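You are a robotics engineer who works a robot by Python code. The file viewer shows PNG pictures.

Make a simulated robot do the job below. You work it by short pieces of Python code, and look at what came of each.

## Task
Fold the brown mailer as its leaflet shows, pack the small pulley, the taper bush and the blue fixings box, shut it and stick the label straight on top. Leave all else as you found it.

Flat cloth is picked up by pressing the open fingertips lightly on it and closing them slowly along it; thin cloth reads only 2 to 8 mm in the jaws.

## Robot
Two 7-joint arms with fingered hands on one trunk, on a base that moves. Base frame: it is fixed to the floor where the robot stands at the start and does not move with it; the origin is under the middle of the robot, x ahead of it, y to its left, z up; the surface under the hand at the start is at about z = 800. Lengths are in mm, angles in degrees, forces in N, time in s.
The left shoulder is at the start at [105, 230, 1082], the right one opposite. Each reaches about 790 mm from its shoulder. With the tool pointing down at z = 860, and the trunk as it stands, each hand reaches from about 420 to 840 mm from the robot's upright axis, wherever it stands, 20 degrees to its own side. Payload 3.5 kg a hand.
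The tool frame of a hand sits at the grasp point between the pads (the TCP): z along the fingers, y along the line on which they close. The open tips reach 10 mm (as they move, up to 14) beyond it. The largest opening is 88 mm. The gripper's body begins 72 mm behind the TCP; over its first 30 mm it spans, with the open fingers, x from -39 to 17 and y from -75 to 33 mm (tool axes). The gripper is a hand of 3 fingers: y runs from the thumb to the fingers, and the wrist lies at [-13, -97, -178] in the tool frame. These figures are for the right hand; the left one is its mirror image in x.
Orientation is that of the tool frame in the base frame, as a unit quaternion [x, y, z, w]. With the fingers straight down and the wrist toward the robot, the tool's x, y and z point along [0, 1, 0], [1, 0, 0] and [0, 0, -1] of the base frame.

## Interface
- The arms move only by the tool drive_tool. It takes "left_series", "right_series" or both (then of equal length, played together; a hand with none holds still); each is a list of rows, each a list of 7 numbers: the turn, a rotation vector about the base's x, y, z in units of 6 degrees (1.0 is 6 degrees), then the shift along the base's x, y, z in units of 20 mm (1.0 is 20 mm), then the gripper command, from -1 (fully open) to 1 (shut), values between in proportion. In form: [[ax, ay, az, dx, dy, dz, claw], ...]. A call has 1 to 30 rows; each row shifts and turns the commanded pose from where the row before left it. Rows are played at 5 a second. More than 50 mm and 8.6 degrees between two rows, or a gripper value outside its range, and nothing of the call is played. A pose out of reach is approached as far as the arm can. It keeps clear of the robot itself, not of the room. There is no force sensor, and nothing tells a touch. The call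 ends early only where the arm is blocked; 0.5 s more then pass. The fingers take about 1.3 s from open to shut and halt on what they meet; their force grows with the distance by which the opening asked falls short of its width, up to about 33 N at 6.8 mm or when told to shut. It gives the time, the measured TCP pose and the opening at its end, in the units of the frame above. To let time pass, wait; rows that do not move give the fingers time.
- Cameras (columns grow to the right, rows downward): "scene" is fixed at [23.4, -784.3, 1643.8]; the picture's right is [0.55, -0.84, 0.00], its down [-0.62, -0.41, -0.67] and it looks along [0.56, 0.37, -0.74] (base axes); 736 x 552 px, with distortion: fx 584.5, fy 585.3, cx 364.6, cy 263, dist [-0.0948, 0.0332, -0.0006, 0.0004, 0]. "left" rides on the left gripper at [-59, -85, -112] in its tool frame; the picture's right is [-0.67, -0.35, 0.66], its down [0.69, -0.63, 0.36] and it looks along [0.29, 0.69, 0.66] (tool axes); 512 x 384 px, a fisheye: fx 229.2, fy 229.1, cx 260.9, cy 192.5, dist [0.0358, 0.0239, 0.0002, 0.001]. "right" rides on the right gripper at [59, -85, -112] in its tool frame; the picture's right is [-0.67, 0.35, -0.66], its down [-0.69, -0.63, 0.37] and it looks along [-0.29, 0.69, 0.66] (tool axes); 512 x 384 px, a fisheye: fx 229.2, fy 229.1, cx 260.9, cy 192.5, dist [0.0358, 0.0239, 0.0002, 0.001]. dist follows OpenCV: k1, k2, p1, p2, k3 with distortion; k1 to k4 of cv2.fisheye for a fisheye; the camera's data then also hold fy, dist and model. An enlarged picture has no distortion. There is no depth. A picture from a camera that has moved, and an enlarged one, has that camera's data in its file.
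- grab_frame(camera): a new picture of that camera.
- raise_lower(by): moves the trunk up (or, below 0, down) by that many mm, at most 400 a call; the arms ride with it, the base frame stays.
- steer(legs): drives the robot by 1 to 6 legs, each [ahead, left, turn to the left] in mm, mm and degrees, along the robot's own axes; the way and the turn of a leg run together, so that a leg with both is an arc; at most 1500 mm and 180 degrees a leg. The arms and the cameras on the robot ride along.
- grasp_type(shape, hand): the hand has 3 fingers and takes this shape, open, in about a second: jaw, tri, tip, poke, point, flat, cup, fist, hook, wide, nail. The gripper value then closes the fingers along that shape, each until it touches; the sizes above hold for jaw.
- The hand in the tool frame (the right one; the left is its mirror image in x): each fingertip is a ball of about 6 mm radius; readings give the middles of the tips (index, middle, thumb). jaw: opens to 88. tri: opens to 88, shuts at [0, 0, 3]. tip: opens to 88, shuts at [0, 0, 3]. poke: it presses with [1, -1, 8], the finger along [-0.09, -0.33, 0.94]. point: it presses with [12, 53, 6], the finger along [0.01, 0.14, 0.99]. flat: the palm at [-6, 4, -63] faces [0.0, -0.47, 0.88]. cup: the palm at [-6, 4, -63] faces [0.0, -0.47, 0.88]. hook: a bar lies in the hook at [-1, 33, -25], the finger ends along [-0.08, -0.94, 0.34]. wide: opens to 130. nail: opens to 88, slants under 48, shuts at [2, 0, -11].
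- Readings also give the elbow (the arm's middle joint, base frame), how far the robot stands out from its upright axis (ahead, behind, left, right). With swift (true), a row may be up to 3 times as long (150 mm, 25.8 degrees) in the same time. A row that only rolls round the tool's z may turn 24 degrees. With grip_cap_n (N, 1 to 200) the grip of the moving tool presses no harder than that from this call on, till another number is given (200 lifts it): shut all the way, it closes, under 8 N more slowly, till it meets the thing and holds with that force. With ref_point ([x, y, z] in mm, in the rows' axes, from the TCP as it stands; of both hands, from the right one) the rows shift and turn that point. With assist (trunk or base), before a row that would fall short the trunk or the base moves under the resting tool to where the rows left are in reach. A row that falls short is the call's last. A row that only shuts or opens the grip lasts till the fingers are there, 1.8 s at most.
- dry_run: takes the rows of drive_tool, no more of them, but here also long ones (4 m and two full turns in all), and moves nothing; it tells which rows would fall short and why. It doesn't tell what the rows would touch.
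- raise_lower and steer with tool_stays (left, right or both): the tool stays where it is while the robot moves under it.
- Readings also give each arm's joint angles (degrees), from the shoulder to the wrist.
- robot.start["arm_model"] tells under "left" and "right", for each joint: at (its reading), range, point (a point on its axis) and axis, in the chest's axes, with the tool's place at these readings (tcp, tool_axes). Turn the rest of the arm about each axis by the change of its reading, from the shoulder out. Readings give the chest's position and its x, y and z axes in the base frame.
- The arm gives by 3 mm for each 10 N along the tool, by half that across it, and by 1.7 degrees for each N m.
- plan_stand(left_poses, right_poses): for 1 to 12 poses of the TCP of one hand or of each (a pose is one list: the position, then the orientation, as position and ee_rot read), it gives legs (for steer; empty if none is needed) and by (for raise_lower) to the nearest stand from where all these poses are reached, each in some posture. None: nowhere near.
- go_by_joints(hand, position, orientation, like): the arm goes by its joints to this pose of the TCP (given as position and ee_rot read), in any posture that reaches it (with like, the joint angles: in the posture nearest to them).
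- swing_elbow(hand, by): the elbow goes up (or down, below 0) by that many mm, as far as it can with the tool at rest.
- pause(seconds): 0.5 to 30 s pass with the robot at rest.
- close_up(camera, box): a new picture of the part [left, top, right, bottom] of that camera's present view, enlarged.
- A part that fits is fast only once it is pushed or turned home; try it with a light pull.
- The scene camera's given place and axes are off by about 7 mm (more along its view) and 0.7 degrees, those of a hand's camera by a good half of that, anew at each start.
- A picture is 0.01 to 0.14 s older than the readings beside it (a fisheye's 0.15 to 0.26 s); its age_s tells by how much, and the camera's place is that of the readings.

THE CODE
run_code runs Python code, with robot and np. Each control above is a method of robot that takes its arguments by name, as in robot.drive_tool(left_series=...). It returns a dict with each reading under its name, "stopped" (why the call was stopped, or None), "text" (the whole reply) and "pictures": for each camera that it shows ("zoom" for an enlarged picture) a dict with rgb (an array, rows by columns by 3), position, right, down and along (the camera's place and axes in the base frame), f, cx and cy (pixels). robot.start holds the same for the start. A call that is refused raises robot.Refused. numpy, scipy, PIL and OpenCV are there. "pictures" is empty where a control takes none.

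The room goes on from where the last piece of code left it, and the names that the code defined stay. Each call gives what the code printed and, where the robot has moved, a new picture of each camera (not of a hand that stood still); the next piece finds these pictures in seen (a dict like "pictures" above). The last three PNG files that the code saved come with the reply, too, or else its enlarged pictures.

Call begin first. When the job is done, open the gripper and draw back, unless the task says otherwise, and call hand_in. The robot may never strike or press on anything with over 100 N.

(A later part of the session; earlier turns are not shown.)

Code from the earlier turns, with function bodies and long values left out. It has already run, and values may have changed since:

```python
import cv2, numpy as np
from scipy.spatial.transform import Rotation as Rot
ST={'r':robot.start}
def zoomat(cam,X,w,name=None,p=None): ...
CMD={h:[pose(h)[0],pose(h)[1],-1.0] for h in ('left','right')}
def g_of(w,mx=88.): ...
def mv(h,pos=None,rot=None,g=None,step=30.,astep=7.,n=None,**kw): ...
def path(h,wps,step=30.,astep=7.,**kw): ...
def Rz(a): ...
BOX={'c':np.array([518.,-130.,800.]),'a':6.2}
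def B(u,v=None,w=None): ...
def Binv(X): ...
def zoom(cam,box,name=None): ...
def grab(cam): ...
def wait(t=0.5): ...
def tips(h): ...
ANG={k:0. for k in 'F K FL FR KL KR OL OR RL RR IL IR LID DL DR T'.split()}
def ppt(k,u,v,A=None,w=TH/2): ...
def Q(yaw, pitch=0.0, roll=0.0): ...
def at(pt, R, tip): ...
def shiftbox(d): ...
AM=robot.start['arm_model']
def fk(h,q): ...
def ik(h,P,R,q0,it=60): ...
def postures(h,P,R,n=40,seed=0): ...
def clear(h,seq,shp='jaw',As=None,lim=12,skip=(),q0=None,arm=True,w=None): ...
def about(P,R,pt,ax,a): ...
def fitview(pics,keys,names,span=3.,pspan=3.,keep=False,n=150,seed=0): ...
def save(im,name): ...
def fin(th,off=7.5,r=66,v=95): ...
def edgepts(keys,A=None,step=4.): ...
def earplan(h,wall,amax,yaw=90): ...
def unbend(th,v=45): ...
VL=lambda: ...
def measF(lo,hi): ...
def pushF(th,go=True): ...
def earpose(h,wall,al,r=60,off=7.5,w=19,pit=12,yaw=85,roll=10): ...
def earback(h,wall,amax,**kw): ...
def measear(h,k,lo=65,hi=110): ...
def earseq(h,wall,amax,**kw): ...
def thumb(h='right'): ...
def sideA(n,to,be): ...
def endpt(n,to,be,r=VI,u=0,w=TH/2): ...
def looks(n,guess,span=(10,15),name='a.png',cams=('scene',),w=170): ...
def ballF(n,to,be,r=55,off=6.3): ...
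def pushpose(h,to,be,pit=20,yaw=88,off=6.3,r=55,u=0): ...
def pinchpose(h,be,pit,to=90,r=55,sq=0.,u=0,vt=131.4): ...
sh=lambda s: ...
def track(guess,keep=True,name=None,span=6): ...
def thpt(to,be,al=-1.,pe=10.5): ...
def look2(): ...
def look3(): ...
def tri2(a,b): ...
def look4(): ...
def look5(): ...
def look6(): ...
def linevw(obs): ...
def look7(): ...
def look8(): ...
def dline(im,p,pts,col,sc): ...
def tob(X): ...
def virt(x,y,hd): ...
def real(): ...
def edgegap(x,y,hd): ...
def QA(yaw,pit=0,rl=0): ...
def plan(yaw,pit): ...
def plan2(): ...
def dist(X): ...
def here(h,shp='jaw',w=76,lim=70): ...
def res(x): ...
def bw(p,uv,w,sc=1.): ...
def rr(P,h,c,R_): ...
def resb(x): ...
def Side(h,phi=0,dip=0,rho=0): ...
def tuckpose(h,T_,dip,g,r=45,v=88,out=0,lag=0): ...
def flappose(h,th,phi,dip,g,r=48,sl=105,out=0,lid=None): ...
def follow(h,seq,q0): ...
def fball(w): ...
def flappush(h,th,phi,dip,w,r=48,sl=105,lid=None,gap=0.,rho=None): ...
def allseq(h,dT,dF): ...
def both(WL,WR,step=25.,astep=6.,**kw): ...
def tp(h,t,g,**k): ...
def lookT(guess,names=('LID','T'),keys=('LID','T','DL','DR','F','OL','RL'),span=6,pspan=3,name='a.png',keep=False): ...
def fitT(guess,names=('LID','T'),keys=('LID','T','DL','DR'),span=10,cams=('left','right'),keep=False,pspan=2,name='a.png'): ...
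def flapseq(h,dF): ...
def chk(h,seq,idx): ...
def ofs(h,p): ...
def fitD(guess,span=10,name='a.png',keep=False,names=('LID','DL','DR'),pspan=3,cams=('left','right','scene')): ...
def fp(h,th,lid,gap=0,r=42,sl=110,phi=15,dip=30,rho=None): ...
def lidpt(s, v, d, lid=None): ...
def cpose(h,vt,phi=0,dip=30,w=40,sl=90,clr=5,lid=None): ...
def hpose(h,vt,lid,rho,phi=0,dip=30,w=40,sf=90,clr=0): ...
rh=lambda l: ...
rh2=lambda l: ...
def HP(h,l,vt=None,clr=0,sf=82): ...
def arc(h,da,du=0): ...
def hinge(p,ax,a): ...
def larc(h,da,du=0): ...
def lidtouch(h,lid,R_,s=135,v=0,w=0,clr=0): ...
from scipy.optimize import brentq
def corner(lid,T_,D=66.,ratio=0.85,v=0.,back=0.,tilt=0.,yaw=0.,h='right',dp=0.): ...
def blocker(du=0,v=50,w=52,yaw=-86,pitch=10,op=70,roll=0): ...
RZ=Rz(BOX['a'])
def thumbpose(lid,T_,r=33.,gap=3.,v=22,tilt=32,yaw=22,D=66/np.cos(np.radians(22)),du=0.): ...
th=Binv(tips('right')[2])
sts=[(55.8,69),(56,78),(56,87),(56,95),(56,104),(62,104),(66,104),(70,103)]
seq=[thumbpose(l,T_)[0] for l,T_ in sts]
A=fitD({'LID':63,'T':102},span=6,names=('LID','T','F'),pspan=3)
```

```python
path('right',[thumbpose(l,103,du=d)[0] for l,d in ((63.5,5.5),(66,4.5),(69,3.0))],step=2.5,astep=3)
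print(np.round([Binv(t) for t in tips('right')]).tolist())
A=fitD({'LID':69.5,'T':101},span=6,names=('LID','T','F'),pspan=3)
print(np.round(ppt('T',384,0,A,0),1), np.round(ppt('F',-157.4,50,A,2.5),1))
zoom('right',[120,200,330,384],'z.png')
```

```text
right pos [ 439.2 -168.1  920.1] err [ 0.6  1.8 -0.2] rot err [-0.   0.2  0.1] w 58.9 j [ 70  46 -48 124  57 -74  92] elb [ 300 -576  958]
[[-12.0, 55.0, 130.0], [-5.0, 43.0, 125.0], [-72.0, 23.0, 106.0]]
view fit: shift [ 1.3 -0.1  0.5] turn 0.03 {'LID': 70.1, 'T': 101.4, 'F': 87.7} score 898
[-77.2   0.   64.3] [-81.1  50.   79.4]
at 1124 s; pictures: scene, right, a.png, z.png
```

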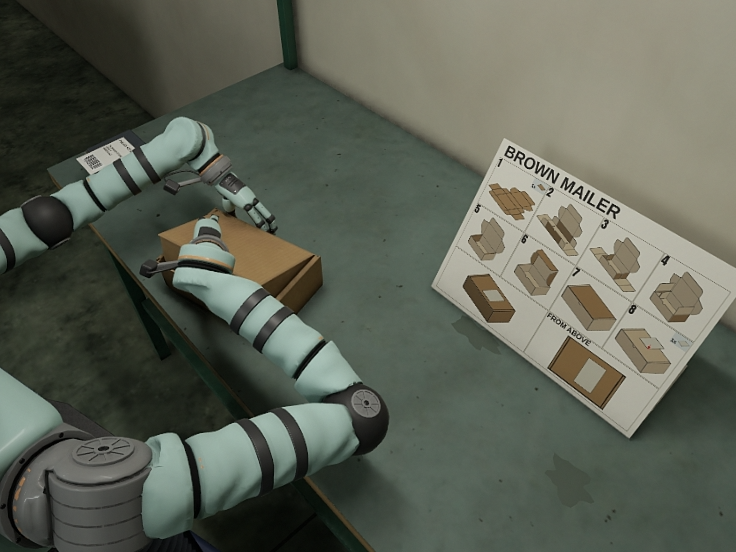

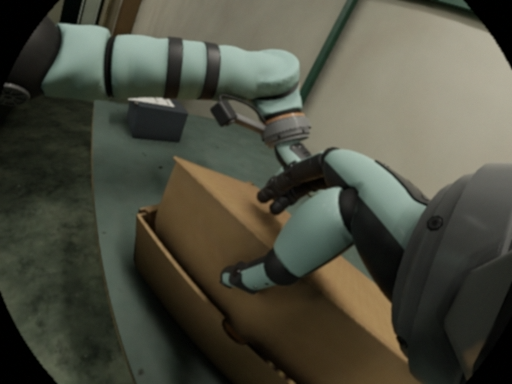

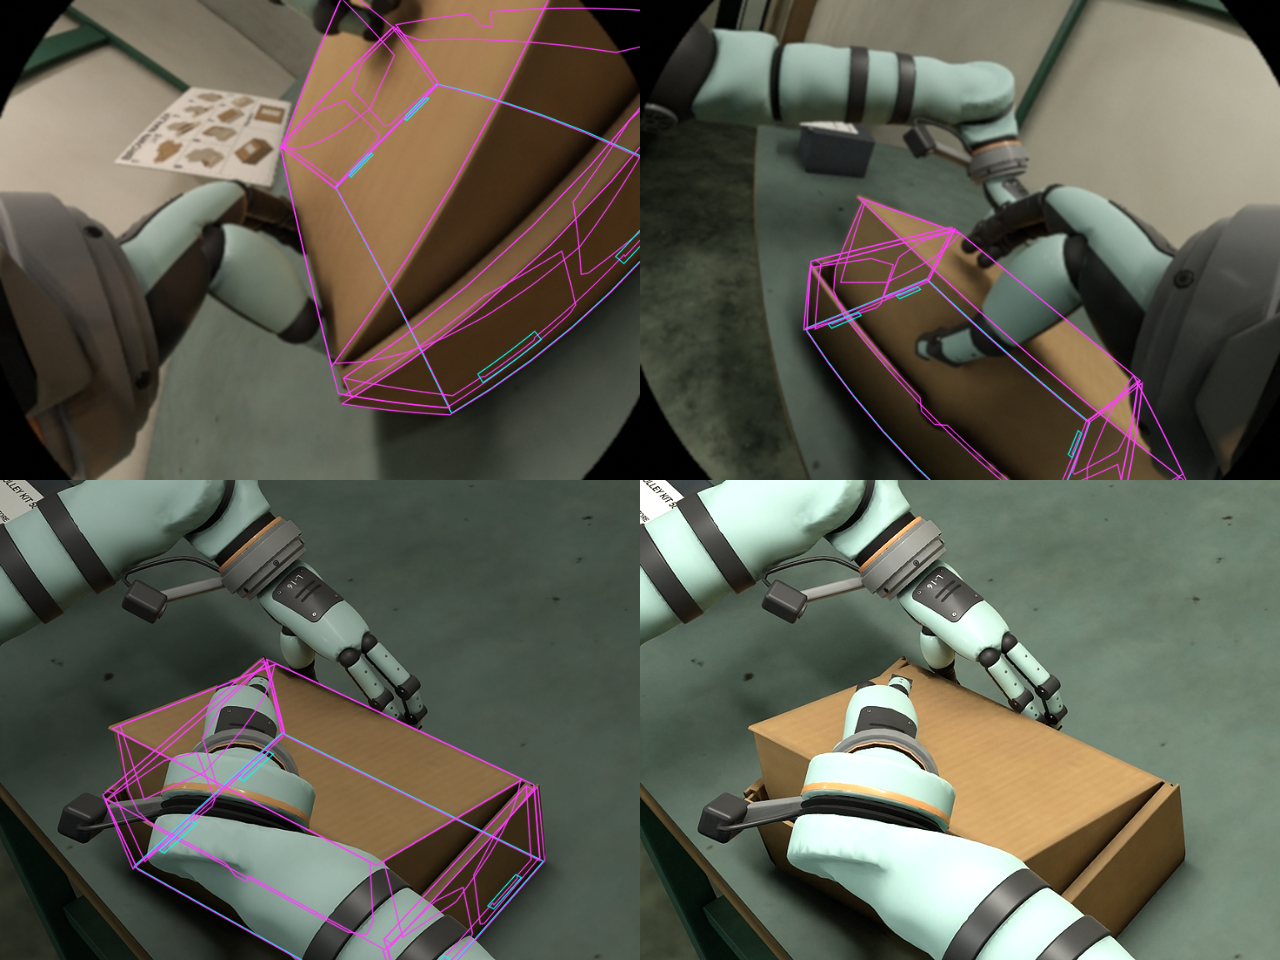

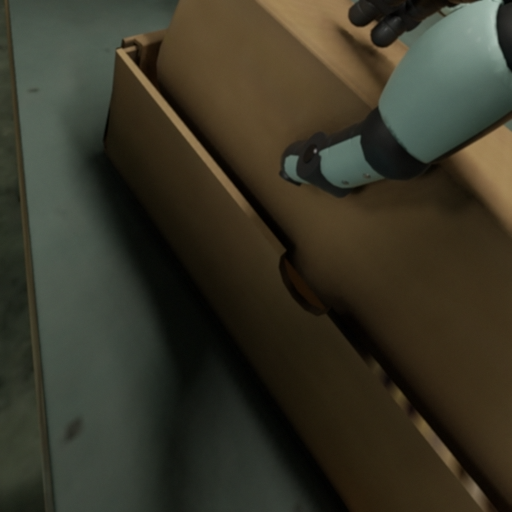

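```python
h='right'
s1=[thumbpose(l,101,du=d,gap=g)[0] for l,d,g in ((71.5,3,1),(74,2.5,-1.5))]
P,R,g=s1[-1]; D_=66/np.cos(np.radians(22)); fb=np.array([-9,D_/2,3.])
P2=P+RZ.apply([-10,0,0]); F2=Binv(P2+R.apply(fb))
s2=[(P2,R,g)]
for a in (-10,-20,-32):
    Pa,Ra=about(P2,R,F2,[0,-1,0],a); s2.append((Pa,Ra,g))
print(np.round(F2,1),[np.round(Binv(p[0]+p[1].apply([0,-D_/2,2.5]))).tolist() for p in s1+s2])
chk(h,[tuple(CMD[h])]+s1+s2,[2,6]); clear(h,s1+s2,As=[{**ANG,'LID':l,'T':T_} for l,T_ in ((71.5,101),(74,101),(76,96),(76,96),(76,96),(76,96))],lim=12)
path(h,s1+s2[:1],step=2.5,astep=3)
print(np.round([Binv(t) for t in tips('right')]).tolist())
A=fitD({'LID':75,'T':97},span=6,names=('LID','T','F'),pspan=3)
zoom('right',[120,200,330,384],'z.png')
```

```text
[-19.9  41.8 113.1] [[-74.0, 22.0, 100.0], [-76.0, 22.0, 93.0], [-86.0, 22.0, 93.0], [-88.0, 22.0, 104.0], [-89.0, 22.0, 116.0], [-87.0, 22.0, 131.0]]
right 0.5 17 [[67, 46, -49, 124, 53, -72, 91], [79, 47, -48, 110, 96, -76, 91]] [[292, -578, 945], [317, -566, 1000]] min elbow z 943
right 6 rows; ik err 0.5 q [ 79  47 -48 110  96 -76  91] | thumbtip/T -3.1@0, middletip/LID -1.8@1, thumb/T 0.8@1, indextip/LID 1.3@1, thumb/LID 2.4@1, thumbtip/F 6.1@2, middle/LID 10.5@5, thumbtip/LID 11.4@4
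right pos [ 427.4 -167.8  908.1] err [2.3 2.3 0.8] rot err [-0.2  0.  -0.1] w 58.9 j [ 68  45 -49 127  53 -75  93] elb [ 297 -577  946]
[[-24.0, 56.0, 119.0], [-17.0, 45.0, 114.0], [-83.0, 23.0, 95.0]]
view fit: shift [-2.   0.   0.5] turn 0.04 {'LID': 75.1, 'T': 95.6, 'F': 87.9} score 905
at 1127 s; pictures: scene, right, a.png, z.png
```

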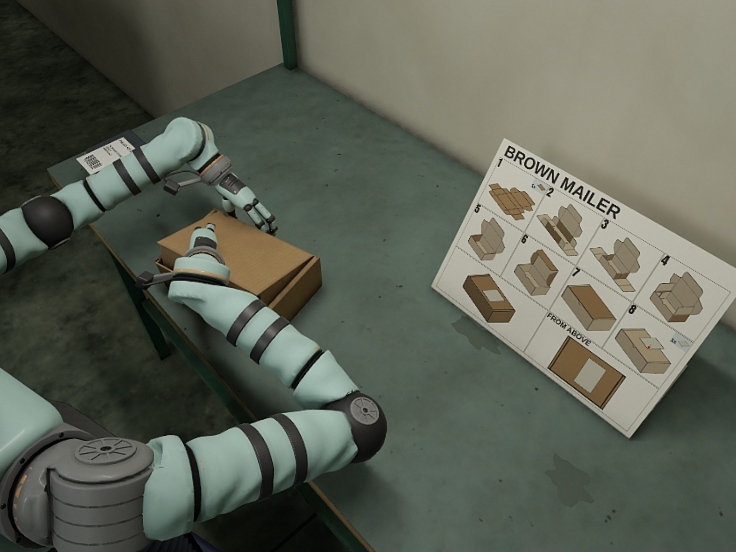

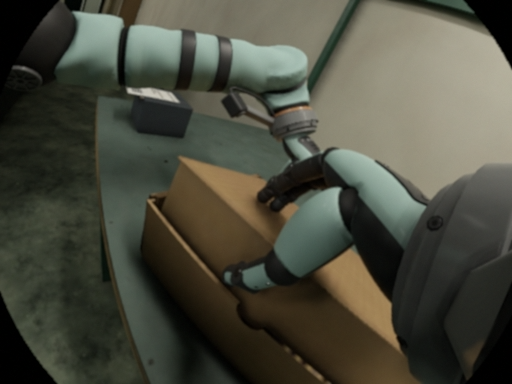

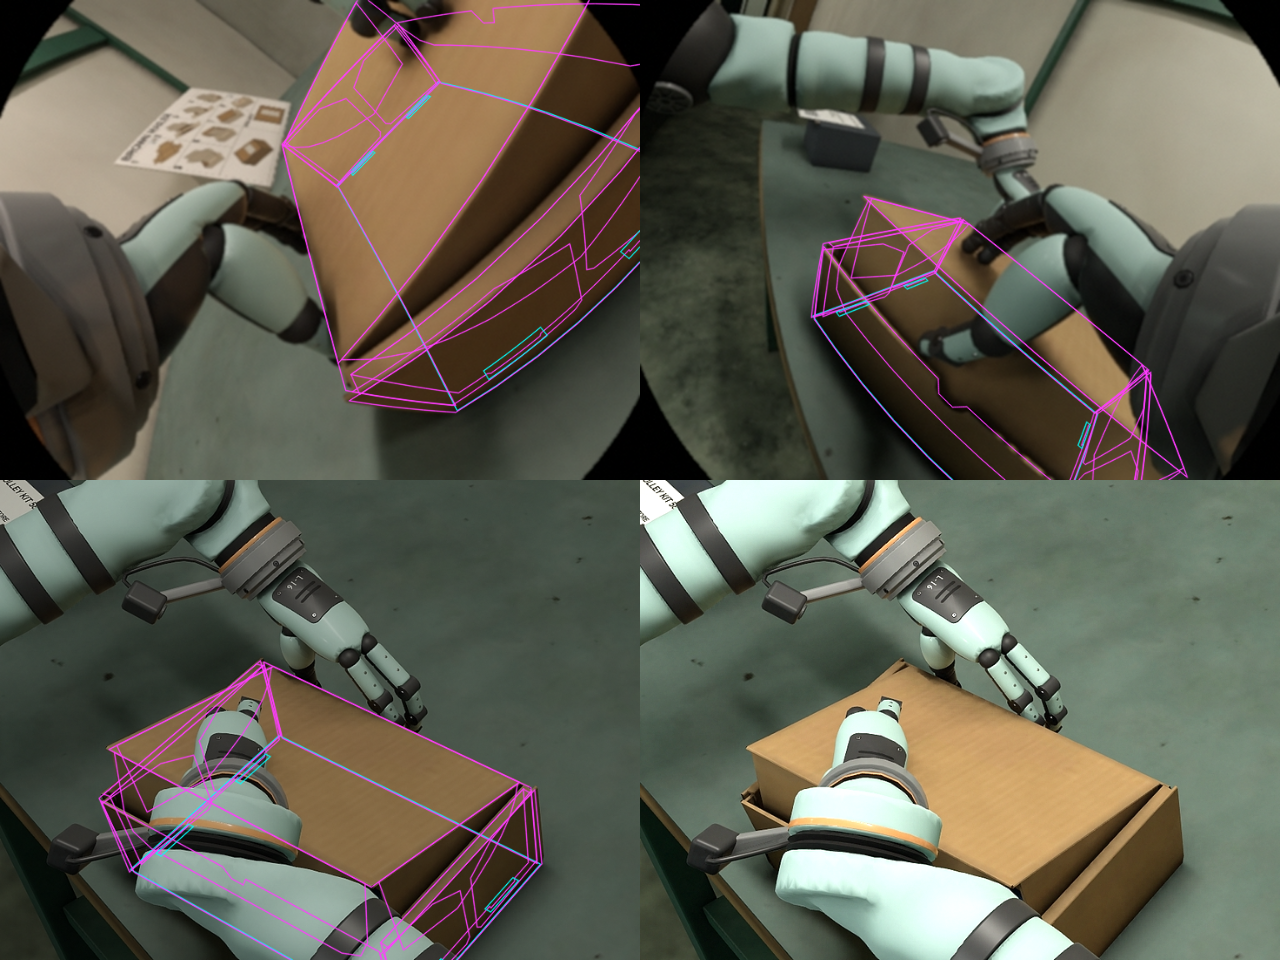

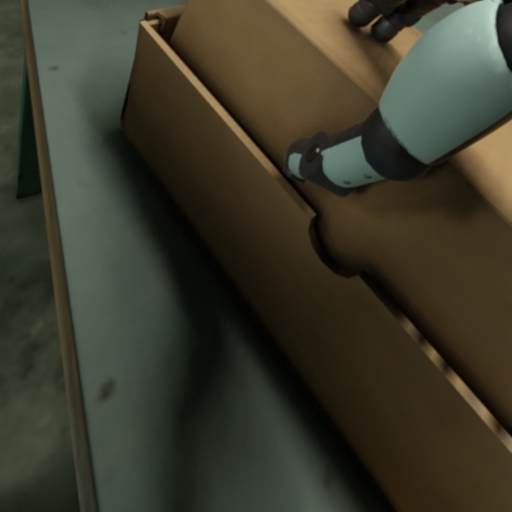

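```python
path(h,s2[1:],step=5,astep=4)
P,R,g=CMD[h]
fz=lambda: min(Binv(t)[2] for t in tips(h)[:2])
print(np.round([Binv(t) for t in tips('right')],1).tolist())
path(h,[(P+RZ.apply([-2,0,-(113.1-94)]),R,g)],step=3)
print(np.round([Binv(t) for t in tips('right')],1).tolist())
path(h,[(P+RZ.apply([-2,0,-(113.1-86)]),R,g)],step=2)
print(np.round([Binv(t) for t in tips('right')],1).tolist())
A=fitD({'LID':89,'T':90},span=4,names=('LID','F'),pspan=3)
zoom('right',[100,150,380,384],'z.png')
```

```text
right pos [ 427.5 -167.9  927.9] err [0.3 2.2 0.8] rot err [-0.1 -0.2  0.4] w 58.9 j [ 80  47 -48 111  96 -78  93] elb [ 320 -567  998]
[[-22.5, 55.7, 121.5], [-20.0, 43.3, 114.1], [-86.2, 23.3, 132.1]]
right pos [ 426.4 -166.4  907.8] err [ 1.2  3.7 -0.2] rot err [-0.  -0.1  0.4] w 59.0 j [ 77  46 -49 111  93 -76  92] elb [ 313 -566  990]
[[-23.6, 57.2, 101.3], [-21.2, 44.9, 94.0], [-87.3, 24.8, 112.1]]
right pos [ 426.  -167.5  901.8] err [0.8 2.6 1.8] rot err [ 0.  -0.2  0.3] w 59.5 j [ 76  46 -49 111  92 -76  91] elb [ 313 -563  984]
[[-24.0, 56.1, 95.4], [-19.9, 45.2, 87.3], [-87.7, 23.7, 106.0]]
view fit: shift [-3.3 -1.3  0.4] turn 0.05 {'LID': 89.8, 'F': 88.4} score 1153
at 1132 s; pictures: scene, right, a.png, z.png
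```

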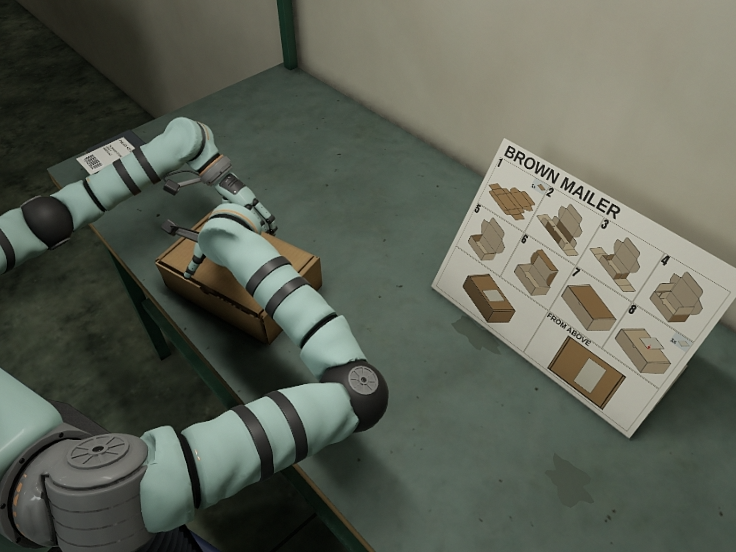

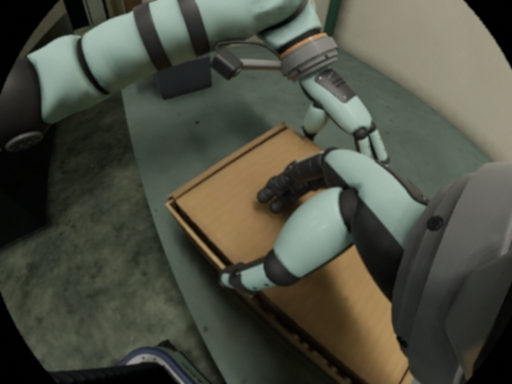

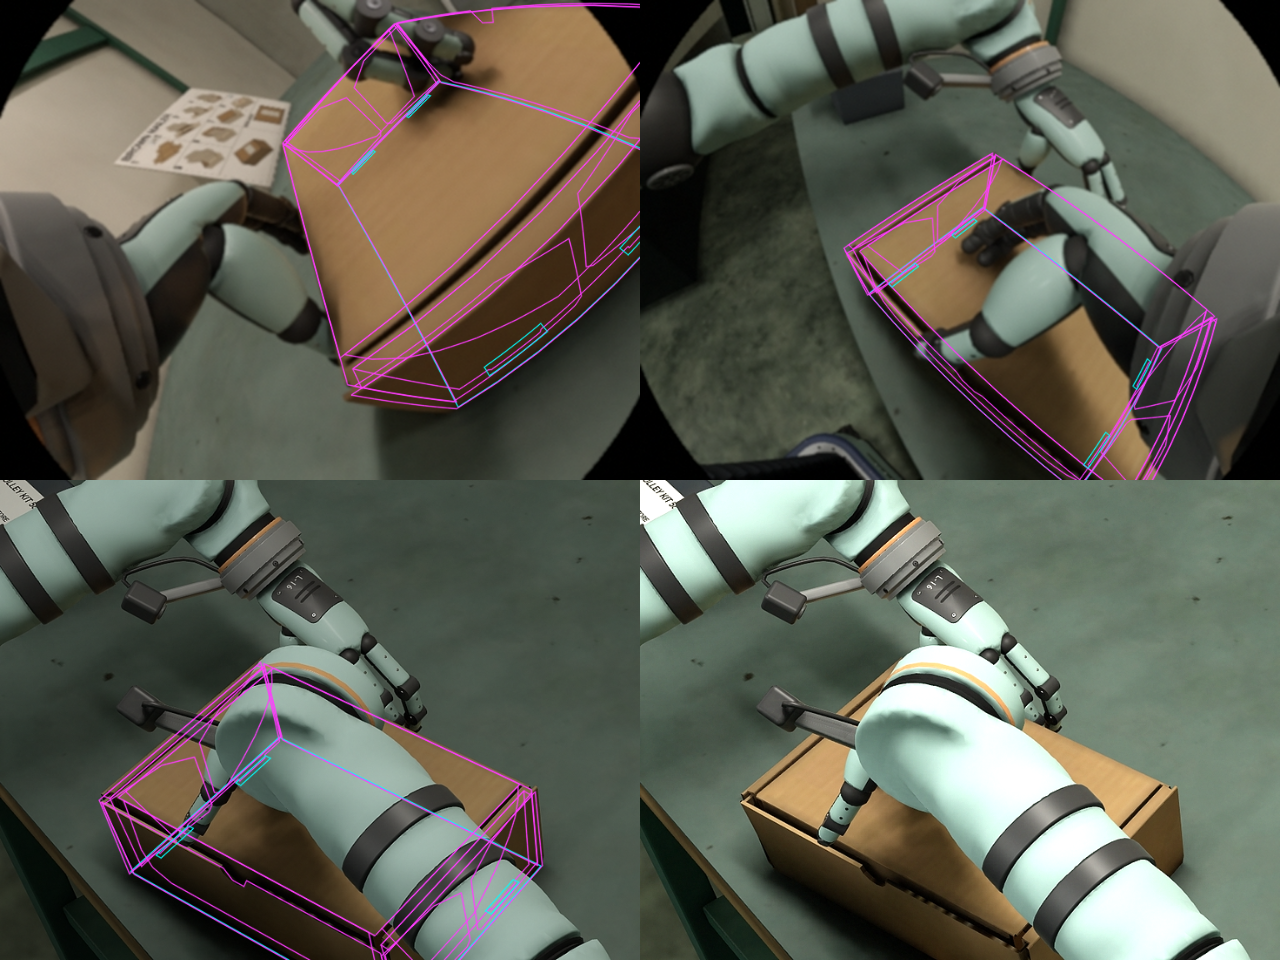

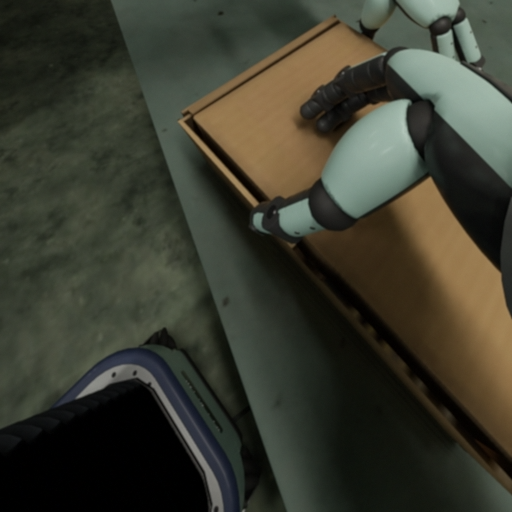

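```python
path(h,[(P+RZ.apply([-2,0,-(113.1-83)]),R,g)],step=1.5)
wait(1.5)
print(np.round([Binv(t) for t in tips('right')],1).tolist())
zl0=grab('left')
path(h,[(P+RZ.apply([-2,0,-(113.1-92)]),R,g)],step=3)
path(h,[(P+RZ.apply([-2,0,10]),R,g)],step=10)
zl1=grab('left')
path(h,[(P+RZ.apply([10,-200,70]),Q(50,20),g)],step=25)
wait(2.0)
zl2=grab('left')
ANG.update(LID=90,T=88,F=88,DL=88,DR=87)
A=fitD({},span=4,names=('LID','F'),pspan=3)
save(np.hstack([zl0['rgb'],zl1['rgb'],zl2['rgb']]),'b.png')
zoomat('scene',B(0,0,50),170)
```

```text
right pos [ 427.3 -166.7  900.6] err [2.1 3.4 3.6] rot err [-0.  -0.1  0.1] w 59.3 j [ 76  46 -50 111  91 -75  91] elb [ 312 -564  984]
[[-24.9, 55.8, 91.8], [-22.8, 44.5, 84.3], [-88.6, 23.5, 102.6]]
right pos [ 426.4 -166.   906.5] err [1.2 4.1 0.5] rot err [-0.2 -0.   0.2] w 59.1 j [ 77  46 -49 111  93 -76  92] elb [ 314 -563  988]
right pos [ 425.5 -166.6  937.1] err [0.3 3.5 0. ] rot err [-0.2 -0.1  0.3] w 59.1 j [ 81  47 -49 111  97 -78  94] elb [ 322 -564 1008]
right pos [ 440.2 -367.2 1000.1] err [0.6 2.7 3. ] rot err [ 0.  -0.4  0.2] w 59.1 j [ 54  79 -17 125 104 -63  28] elb [ 192 -708 1032]
view fit: shift [-1.  -0.8 -0. ] turn -0.08 {'LID': 92.8, 'F': 90.9} score 1621
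at 1141 s; pictures: scene, right, a.png, b.png
```

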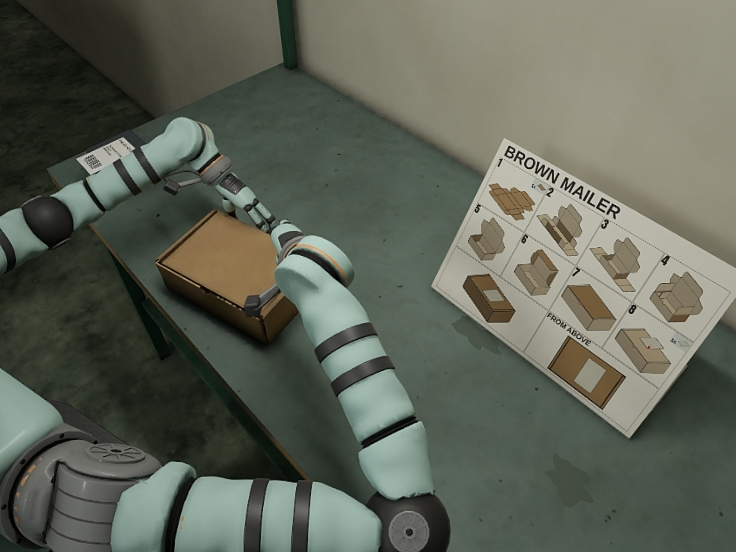

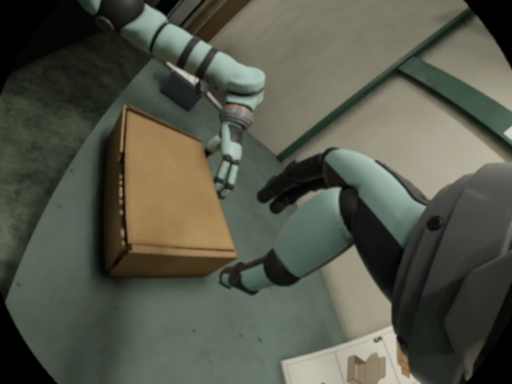

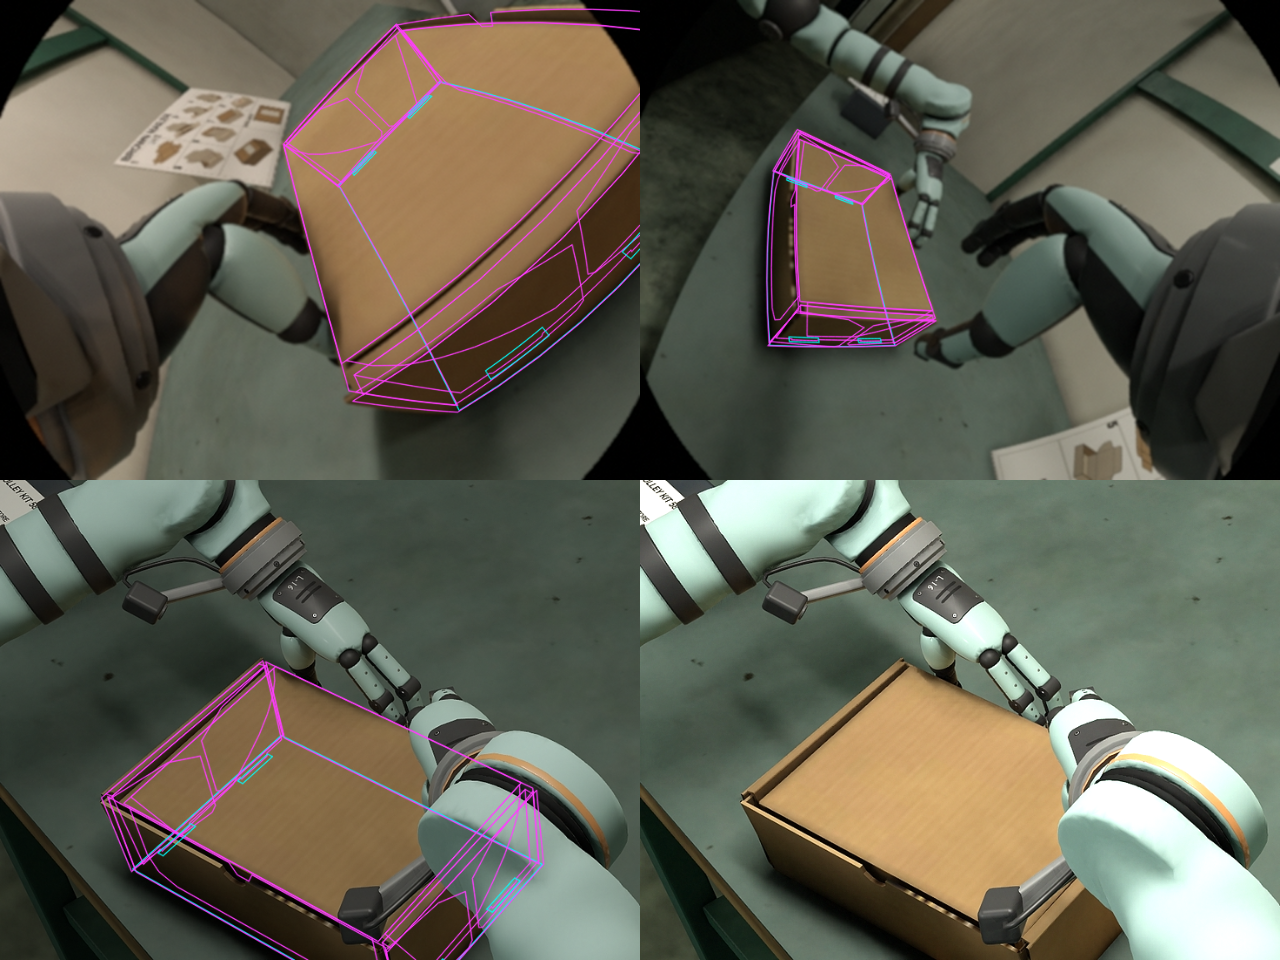

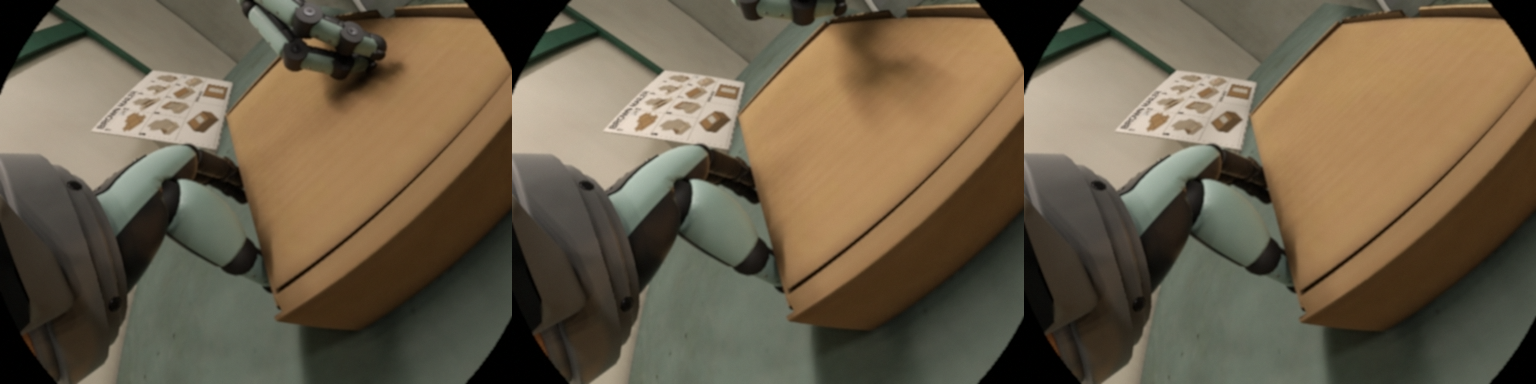

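```python
cl=CMD['left']
path('left',[(cl[0]+RZ.apply([8,0,0]),cl[1],cl[2]),(cl[0]+RZ.apply([8,0,90]),cl[1],cl[2]),(B(np.array([40,200,230.])),Q(-45,15),cl[2])],step=20)
cr=CMD['right']; mv('right',cr[0]+[0,-60,30])
z1=zoom('scene',[535,320,645,425],'z1.png'); z2=zoom('scene',[445,258,535,335],'z2.png'); z3=zoom('scene',[600,315,700,390],'z3.png')
```

```text
left pos [ 518.9   -1.7 1028.9] err [ 0.5  1.4 -1.5] rot err [-0.  -0.4  0.2] w 76.4 j [ 72  64 -23 100 110 -83  23] elb [ 223  252 1027]
right pos [ 441.4 -428.1 1025.6] err [ 1.8  1.8 -1.5] rot err [-0.1 -0.2  0.1] w 59.1 j [ 43  86  -3 119 121 -64  14] elb [ 151 -733 1053]
at 1146 s; pictures: scene, right, left, z1.png, z2.png, z3.png
```

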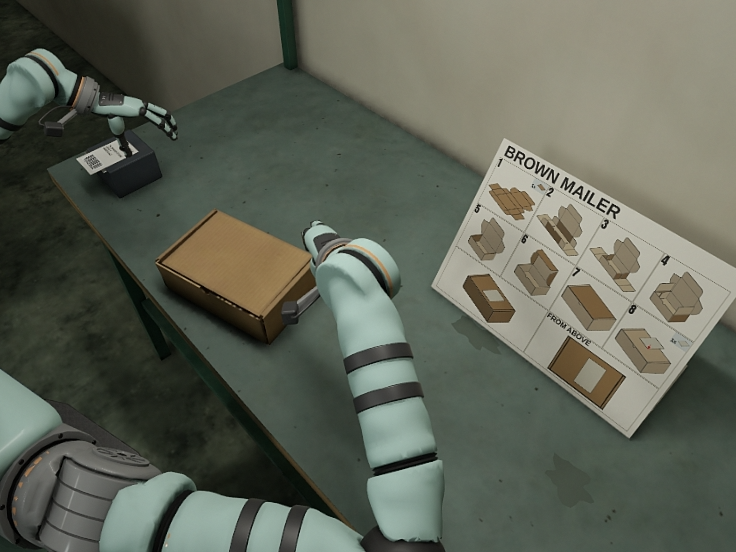

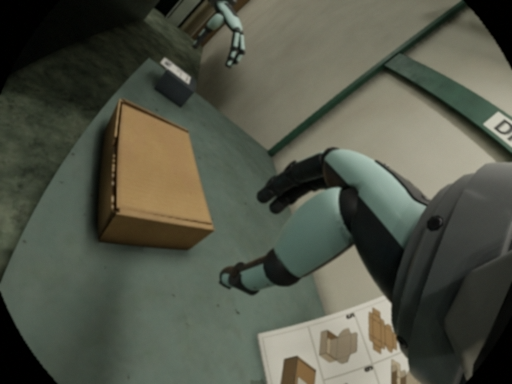

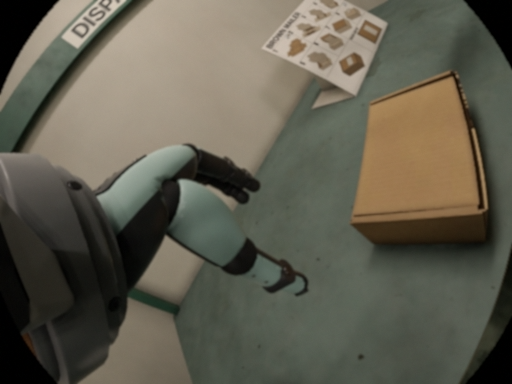

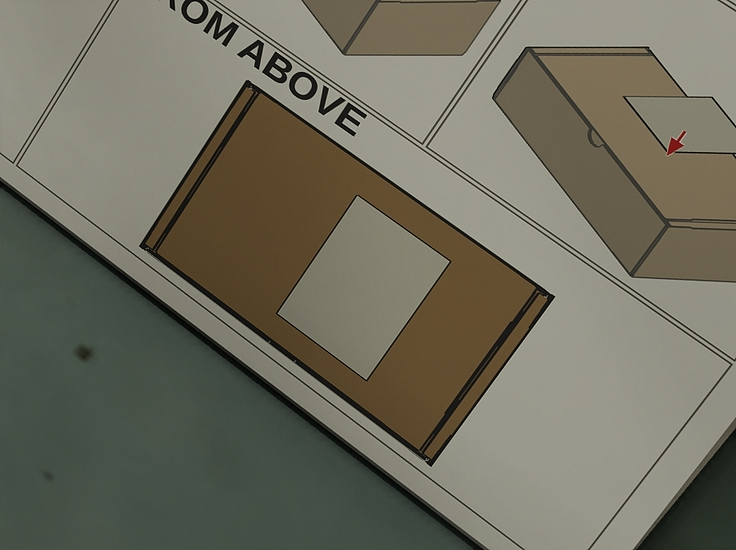

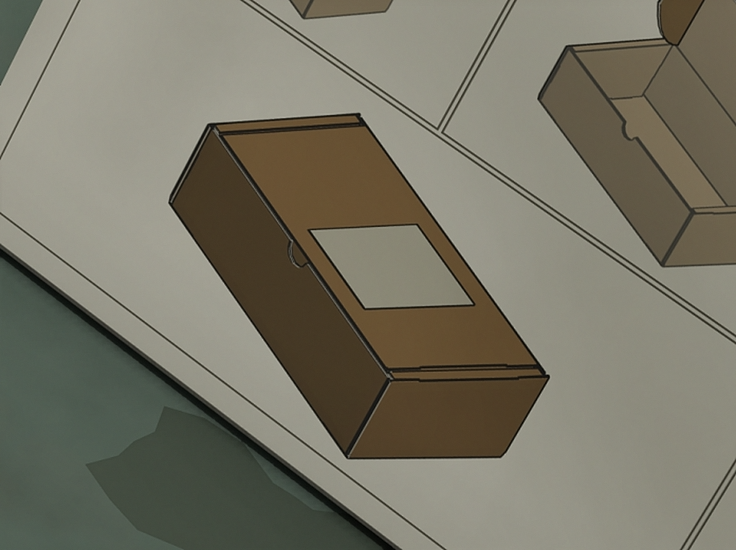

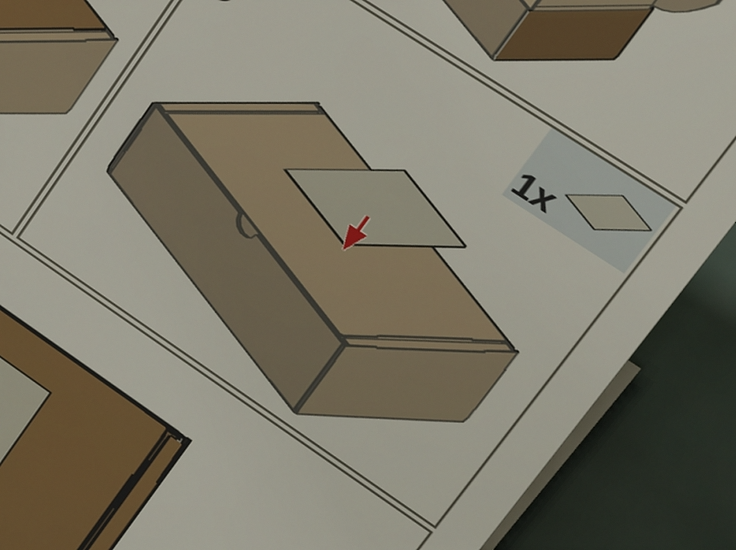

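```python
H=cv2.getPerspectiveTransform(np.float32([(248,81),(554,297),(431,465),(140,246)]),np.float32([(81.5,124.5),(81.5,-124.5),(-81.5,-124.5),(-81.5,124.5)]))
q=cv2.perspectiveTransform(np.float32([[(358,195),(451,261),(366,380),(277,313)]]),H)[0]; print(np.round(q,1).tolist(),q.mean(0))
H=cv2.getPerspectiveTransform(np.float32([(359,114),(548,377),(391,379),(211,125)]),np.float32([(81.5,124.5),(81.5,-124.5),(-81.5,-124.5),(-81.5,124.5)]))
q=cv2.perspectiveTransform(np.float32([[(417,225),(474,305),(365,309),(309,230)]]),H)[0]; print(np.round(q,1).tolist(),q.mean(0))
A=fitD({'LID':92},span=3,names=('LID','F'),pspan=3)
zs=zoomat('scene',np.array([570,255,860.]),110); save(zs['rgb'],'z1.png')
print(ST['r'].keys())
```

```text
[[58.099998474121094, 17.899999618530273], [58.29999923706055, -57.599998474121094], [-58.0, -57.29999923706055], [-57.599998474121094, 17.899999618530273]] [  0.19 -19.78]
[[59.599998474121094, 19.399999618530273], [59.20000076293945, -56.599998474121094], [-56.400001525878906, -57.29999923706055], [-56.20000076293945, 19.5]] [  1.54 -18.75]
view fit: shift [-1.  -1.6  0.7] turn 0.27 {'LID': 92.7, 'F': 90.8} score 1963
dict_keys(['stopped', 'text', 'time_s', 'left_position', 'left_ee_rot', 'left_width', 'left_shape', 'left_fingertips', 'left_joint angles', 'left_elbow', 'right_position', 'right_ee_rot', 'right_width', 'right_shape', 'right_fingertips', 'right_joint angles', 'right_elbow', "right joints allow a turn about the tool's z of", 'trunk travel left (down, up)', 'robot x, y, heading', 'stands out', 'chest position', 'chest axes', 'pictures'])
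at 1146 s; pictures: a.png, z1.png
```

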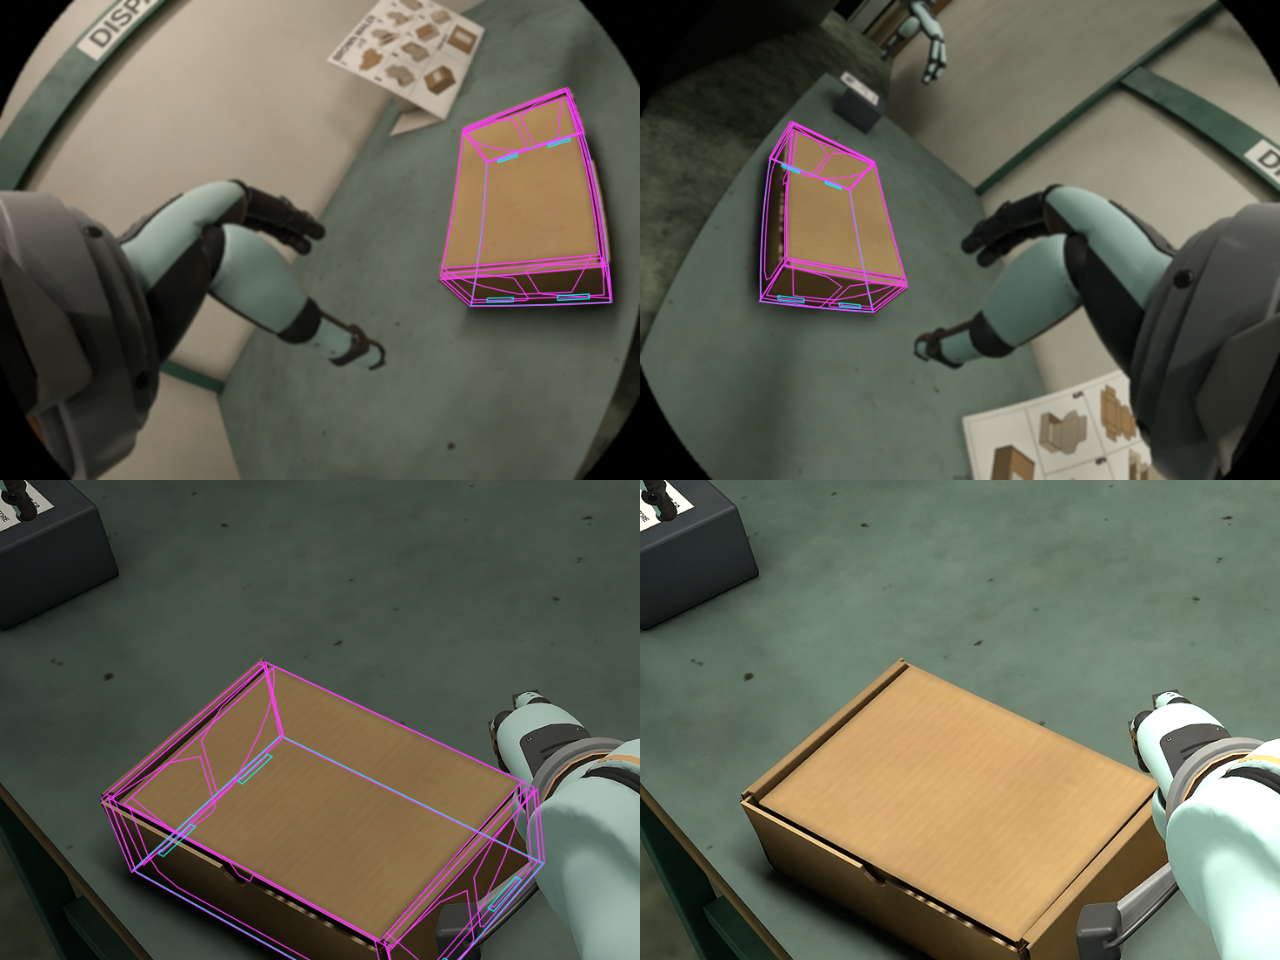

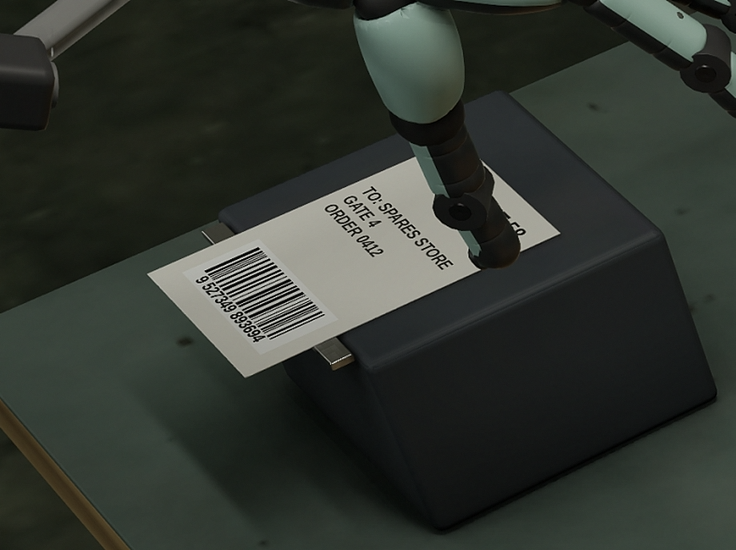

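```python
shiftbox([-1.0,-1.2,0.1]); RZ=Rz(BOX['a']); ANG.update(LID=92.5,F=88)
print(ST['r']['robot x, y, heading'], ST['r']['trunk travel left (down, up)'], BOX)
import linecache
def src(name):
    out=None
    for k,v in sorted(((k,v) for k,v in linecache.cache.items() if k.startswith('code') and len(v)>2), key=lambda kv:int(kv[0][4:])):
        L=v[2]
        for i,l in enumerate(L):
            if l.startswith('def %s('%name):
                j=i+1
                while j<len(L) and (L[j].startswith(' ') or not L[j].strip()): j+=1
                out=''.join(L[i:j])
    print(out)
for n in ('virt','real','postures','follow','QA','edgegap','gj','jsim','tri','onz','ortho','shot','zoomat','drift','play','shape'): src(n)
```

```text
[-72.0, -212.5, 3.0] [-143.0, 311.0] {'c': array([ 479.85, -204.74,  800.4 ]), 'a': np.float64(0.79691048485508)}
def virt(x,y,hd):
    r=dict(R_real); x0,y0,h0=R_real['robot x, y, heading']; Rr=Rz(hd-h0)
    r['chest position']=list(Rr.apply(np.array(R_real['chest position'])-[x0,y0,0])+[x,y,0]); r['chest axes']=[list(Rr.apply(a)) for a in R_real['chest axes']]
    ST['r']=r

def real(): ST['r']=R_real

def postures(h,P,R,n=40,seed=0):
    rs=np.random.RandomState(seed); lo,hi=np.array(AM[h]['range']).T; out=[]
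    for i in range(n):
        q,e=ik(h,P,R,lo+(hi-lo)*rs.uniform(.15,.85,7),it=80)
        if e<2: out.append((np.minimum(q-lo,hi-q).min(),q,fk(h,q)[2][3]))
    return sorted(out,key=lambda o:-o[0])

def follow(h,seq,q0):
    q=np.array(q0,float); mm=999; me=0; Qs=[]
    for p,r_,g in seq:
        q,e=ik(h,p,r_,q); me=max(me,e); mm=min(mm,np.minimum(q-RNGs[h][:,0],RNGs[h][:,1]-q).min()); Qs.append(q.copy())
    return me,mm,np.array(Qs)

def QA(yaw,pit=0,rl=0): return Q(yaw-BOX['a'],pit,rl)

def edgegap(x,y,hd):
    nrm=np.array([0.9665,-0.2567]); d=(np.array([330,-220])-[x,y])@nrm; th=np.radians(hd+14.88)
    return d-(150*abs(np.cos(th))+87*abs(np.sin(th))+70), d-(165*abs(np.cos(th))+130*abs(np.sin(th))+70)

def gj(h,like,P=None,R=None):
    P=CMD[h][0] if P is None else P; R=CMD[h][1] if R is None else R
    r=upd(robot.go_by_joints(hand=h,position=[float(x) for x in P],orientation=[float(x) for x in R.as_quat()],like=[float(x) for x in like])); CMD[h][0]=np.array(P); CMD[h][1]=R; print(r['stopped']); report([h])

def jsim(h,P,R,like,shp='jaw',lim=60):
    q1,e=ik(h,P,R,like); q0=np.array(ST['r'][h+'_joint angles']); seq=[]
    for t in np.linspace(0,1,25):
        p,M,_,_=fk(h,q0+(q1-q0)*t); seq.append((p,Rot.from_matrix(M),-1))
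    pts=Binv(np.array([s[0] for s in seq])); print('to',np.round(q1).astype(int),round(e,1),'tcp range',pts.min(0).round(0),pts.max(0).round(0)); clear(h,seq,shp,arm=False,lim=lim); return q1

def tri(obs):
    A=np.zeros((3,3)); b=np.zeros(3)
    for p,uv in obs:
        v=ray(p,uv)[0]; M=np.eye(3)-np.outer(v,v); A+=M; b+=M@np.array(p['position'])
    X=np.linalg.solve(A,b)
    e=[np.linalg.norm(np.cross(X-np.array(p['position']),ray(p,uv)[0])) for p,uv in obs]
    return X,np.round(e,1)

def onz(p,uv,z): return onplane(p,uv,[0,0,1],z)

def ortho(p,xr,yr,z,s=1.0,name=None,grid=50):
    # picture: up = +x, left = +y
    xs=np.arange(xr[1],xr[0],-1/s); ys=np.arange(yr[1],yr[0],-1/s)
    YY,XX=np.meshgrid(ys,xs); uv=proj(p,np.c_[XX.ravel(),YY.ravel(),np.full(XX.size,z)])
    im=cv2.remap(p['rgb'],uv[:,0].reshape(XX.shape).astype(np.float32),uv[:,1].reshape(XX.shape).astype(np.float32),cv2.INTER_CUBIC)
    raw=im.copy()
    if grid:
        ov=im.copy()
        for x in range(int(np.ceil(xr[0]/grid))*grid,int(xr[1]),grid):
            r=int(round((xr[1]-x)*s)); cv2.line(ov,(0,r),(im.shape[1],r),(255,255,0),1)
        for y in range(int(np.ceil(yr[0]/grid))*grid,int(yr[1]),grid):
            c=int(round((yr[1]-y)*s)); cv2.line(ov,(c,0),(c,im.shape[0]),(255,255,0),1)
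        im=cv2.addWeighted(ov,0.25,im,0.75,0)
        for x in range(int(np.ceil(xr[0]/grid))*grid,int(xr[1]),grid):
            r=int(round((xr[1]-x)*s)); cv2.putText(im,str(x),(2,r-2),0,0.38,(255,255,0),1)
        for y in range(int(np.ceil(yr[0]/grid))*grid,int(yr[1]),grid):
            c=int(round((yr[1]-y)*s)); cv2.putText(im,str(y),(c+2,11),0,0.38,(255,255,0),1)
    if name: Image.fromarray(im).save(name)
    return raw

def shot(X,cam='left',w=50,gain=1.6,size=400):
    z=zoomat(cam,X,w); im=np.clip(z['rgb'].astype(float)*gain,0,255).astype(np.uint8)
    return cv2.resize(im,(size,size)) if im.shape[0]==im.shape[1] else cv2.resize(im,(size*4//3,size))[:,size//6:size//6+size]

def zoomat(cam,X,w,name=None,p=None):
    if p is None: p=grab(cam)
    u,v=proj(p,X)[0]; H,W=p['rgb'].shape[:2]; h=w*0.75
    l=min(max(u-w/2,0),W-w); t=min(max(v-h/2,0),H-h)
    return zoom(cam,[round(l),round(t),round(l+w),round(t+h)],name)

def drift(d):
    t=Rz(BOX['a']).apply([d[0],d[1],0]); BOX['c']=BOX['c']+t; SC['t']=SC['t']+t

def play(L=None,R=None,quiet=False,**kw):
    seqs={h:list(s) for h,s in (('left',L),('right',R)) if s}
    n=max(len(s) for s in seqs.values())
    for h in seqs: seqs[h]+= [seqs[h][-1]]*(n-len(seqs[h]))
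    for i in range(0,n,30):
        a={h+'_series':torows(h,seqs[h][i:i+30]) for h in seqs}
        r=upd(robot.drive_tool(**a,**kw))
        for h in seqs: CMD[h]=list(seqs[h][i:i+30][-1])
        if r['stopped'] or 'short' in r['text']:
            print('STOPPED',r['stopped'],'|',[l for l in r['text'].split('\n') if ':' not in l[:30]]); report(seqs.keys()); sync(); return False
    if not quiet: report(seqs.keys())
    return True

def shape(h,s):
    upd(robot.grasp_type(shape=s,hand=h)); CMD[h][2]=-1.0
at 1146 s; pictures: none, as the robot has not moved
```

```python
R_real=ST['r']
def best(h,P,R,q0):
    q,e=ik(h,P,R,q0,it=150); lo,hi=np.array(AM[h]['range']).T
    return q,e,np.minimum(q-lo,hi-q).min(),fk(h,q)[2][3]
Pp=B(np.array([-48,-19.5,108.])); 
for bx,by,hd in ((-150,-380,20),(-150,-330,10),(-180,-400,25),(-200,-350,15),(-120,-420,25)):
    virt(bx,by,hd); print((bx,by,hd),np.round(edgegap(bx,by,hd)))
    for pit in (72,60):
        ps=postures('left',Pp,Q(0,pit),n=14)
        print('  L',pit,[(round(m),np.round(q).astype(int).tolist(),np.round(e).astype(int).tolist()) for m,q,e in ps[:3]])
    ps=postures('right',B(np.array([45,-19.5,88.])),Q(70,18),n=10)
    print('  R',[(round(m),np.round(q).astype(int).tolist(),np.round(e).astype(int).tolist()) for m,q,e in ps[:2]])
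real()
```

```text
(-150, -380, 20) [180. 143.]
  L 72 [(37, [45, 14, -44, 100, -54, -47, 96], [14, -41, 804]), (18, [32, -5, -25, 99, -62, -21, 69], [-26, -138, 772]), (10, [29, -13, -19, 99, -53, -11, 47], [-35, -181, 774])]
  L 60 [(35, [46, 12, -39, 105, -26, -53, 72], [21, -49, 805]), (30, [42, 7, -34, 105, -26, -47, 62], [9, -77, 792]), (26, [39, 3, -31, 105, -26, -44, 56], [1, -97, 785])]
  R [(59, [70, 36, -29, 75, 90, -67, 0], [310, -575, 944]), (19, [71, -4, 31, 75, 56, -108, -14], [237, -417, 898])]
(-150, -330, 10) [193. 161.]
  L 72 [(37, [43, 20, -46, 107, -48, -62, 98], [61, 6, 806]), (24, [29, 1, -28, 106, -63, -34, 76], [-1, -87, 765]), (6, [22, -17, -15, 106, -62, -12, 48], [-33, -174, 772])]
  L 60 [(32, [44, 18, -41, 112, -26, -67, 80], [65, -7, 804]), (28, [35, 5, -30, 112, -31, -52, 60], [25, -68, 774]), (25, [33, 2, -29, 111, -32, -50, 57], [20, -79, 772])]
  R [(53, [78, 30, -36, 66, 98, -65, -10], [283, -557, 965]), (15, [76, -8, 31, 65, 56, -106, -20], [225, -407, 920])]
(-180, -400, 25) [206. 167.]
  L 72 [(27, [47, 4, -36, 87, -65, -30, 94], [-21, -98, 805]), (11, [39, -12, -19, 87, -72, -10, 71], [-41, -177, 792]), (6, [37, -17, -14, 87, -54, -3, 44], [-44, -203, 795])]
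  L 60 [(28, [50, 5, -35, 93, -27, -41, 66], [-9, -89, 815]), (27, [49, 4, -34, 93, -27, -39, 63], [-12, -96, 812]), (23, [47, 0, -30, 93, -26, -36, 55], [-18, -116, 805])]
  R [(60, [70, 37, -23, 69, 90, -69, -4], [296, -564, 946]), (26, [72, 3, 32, 69, 57, -104, -16], [235, -428, 907])]
(-200, -350, 15) [235. 201.]
  L 72 [(35, [49, 12, -41, 91, -56, -48, 100], [15, -37, 815]), (20, [40, -3, -24, 91, -70, -26, 83], [-21, -110, 787]), (1, [34, -22, -6, 90, -70, -3, 51], [-44, -199, 796])]
  L 60 [(34, [50, 11, -37, 97, -29, -53, 77], [21, -42, 819]), (24, [44, 1, -27, 96, -31, -42, 59], [-3, -92, 797]), (20, [42, -3, -24, 96, -31, -39, 54], [-9, -107, 794])]
  R [(48, [81, 29, -30, 50, 100, -67, -20], [255, -527, 980]), (26, [81, 3, 32, 50, 55, -95, -27], [219, -429, 952])]
(-120, -420, 25) [143. 104.]
  L 72 [(38, [42, 15, -42, 104, -54, -40, 92], [-1, -65, 797]), (19, [30, -4, -25, 103, -48, -15, 55], [-30, -166, 767]), (18, [29, -5, -24, 103, -45, -14, 49], [-32, -175, 767])]
  L 60 [(35, [44, 14, -39, 109, -22, -48, 68], [10, -68, 801]), (35, [42, 12, -37, 109, -21, -46, 62], [4, -82, 794]), (29, [38, 6, -32, 109, -20, -42, 52], [-4, -110, 783])]
  R [(59, [65, 38, -26, 85, 82, -69, 11], [348, -596, 927]), (19, [123, 52, -128, 86, 35, 7, 81], [359, -573, 1181])]
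at 1146 s; pictures: none, as the robot has not moved
```

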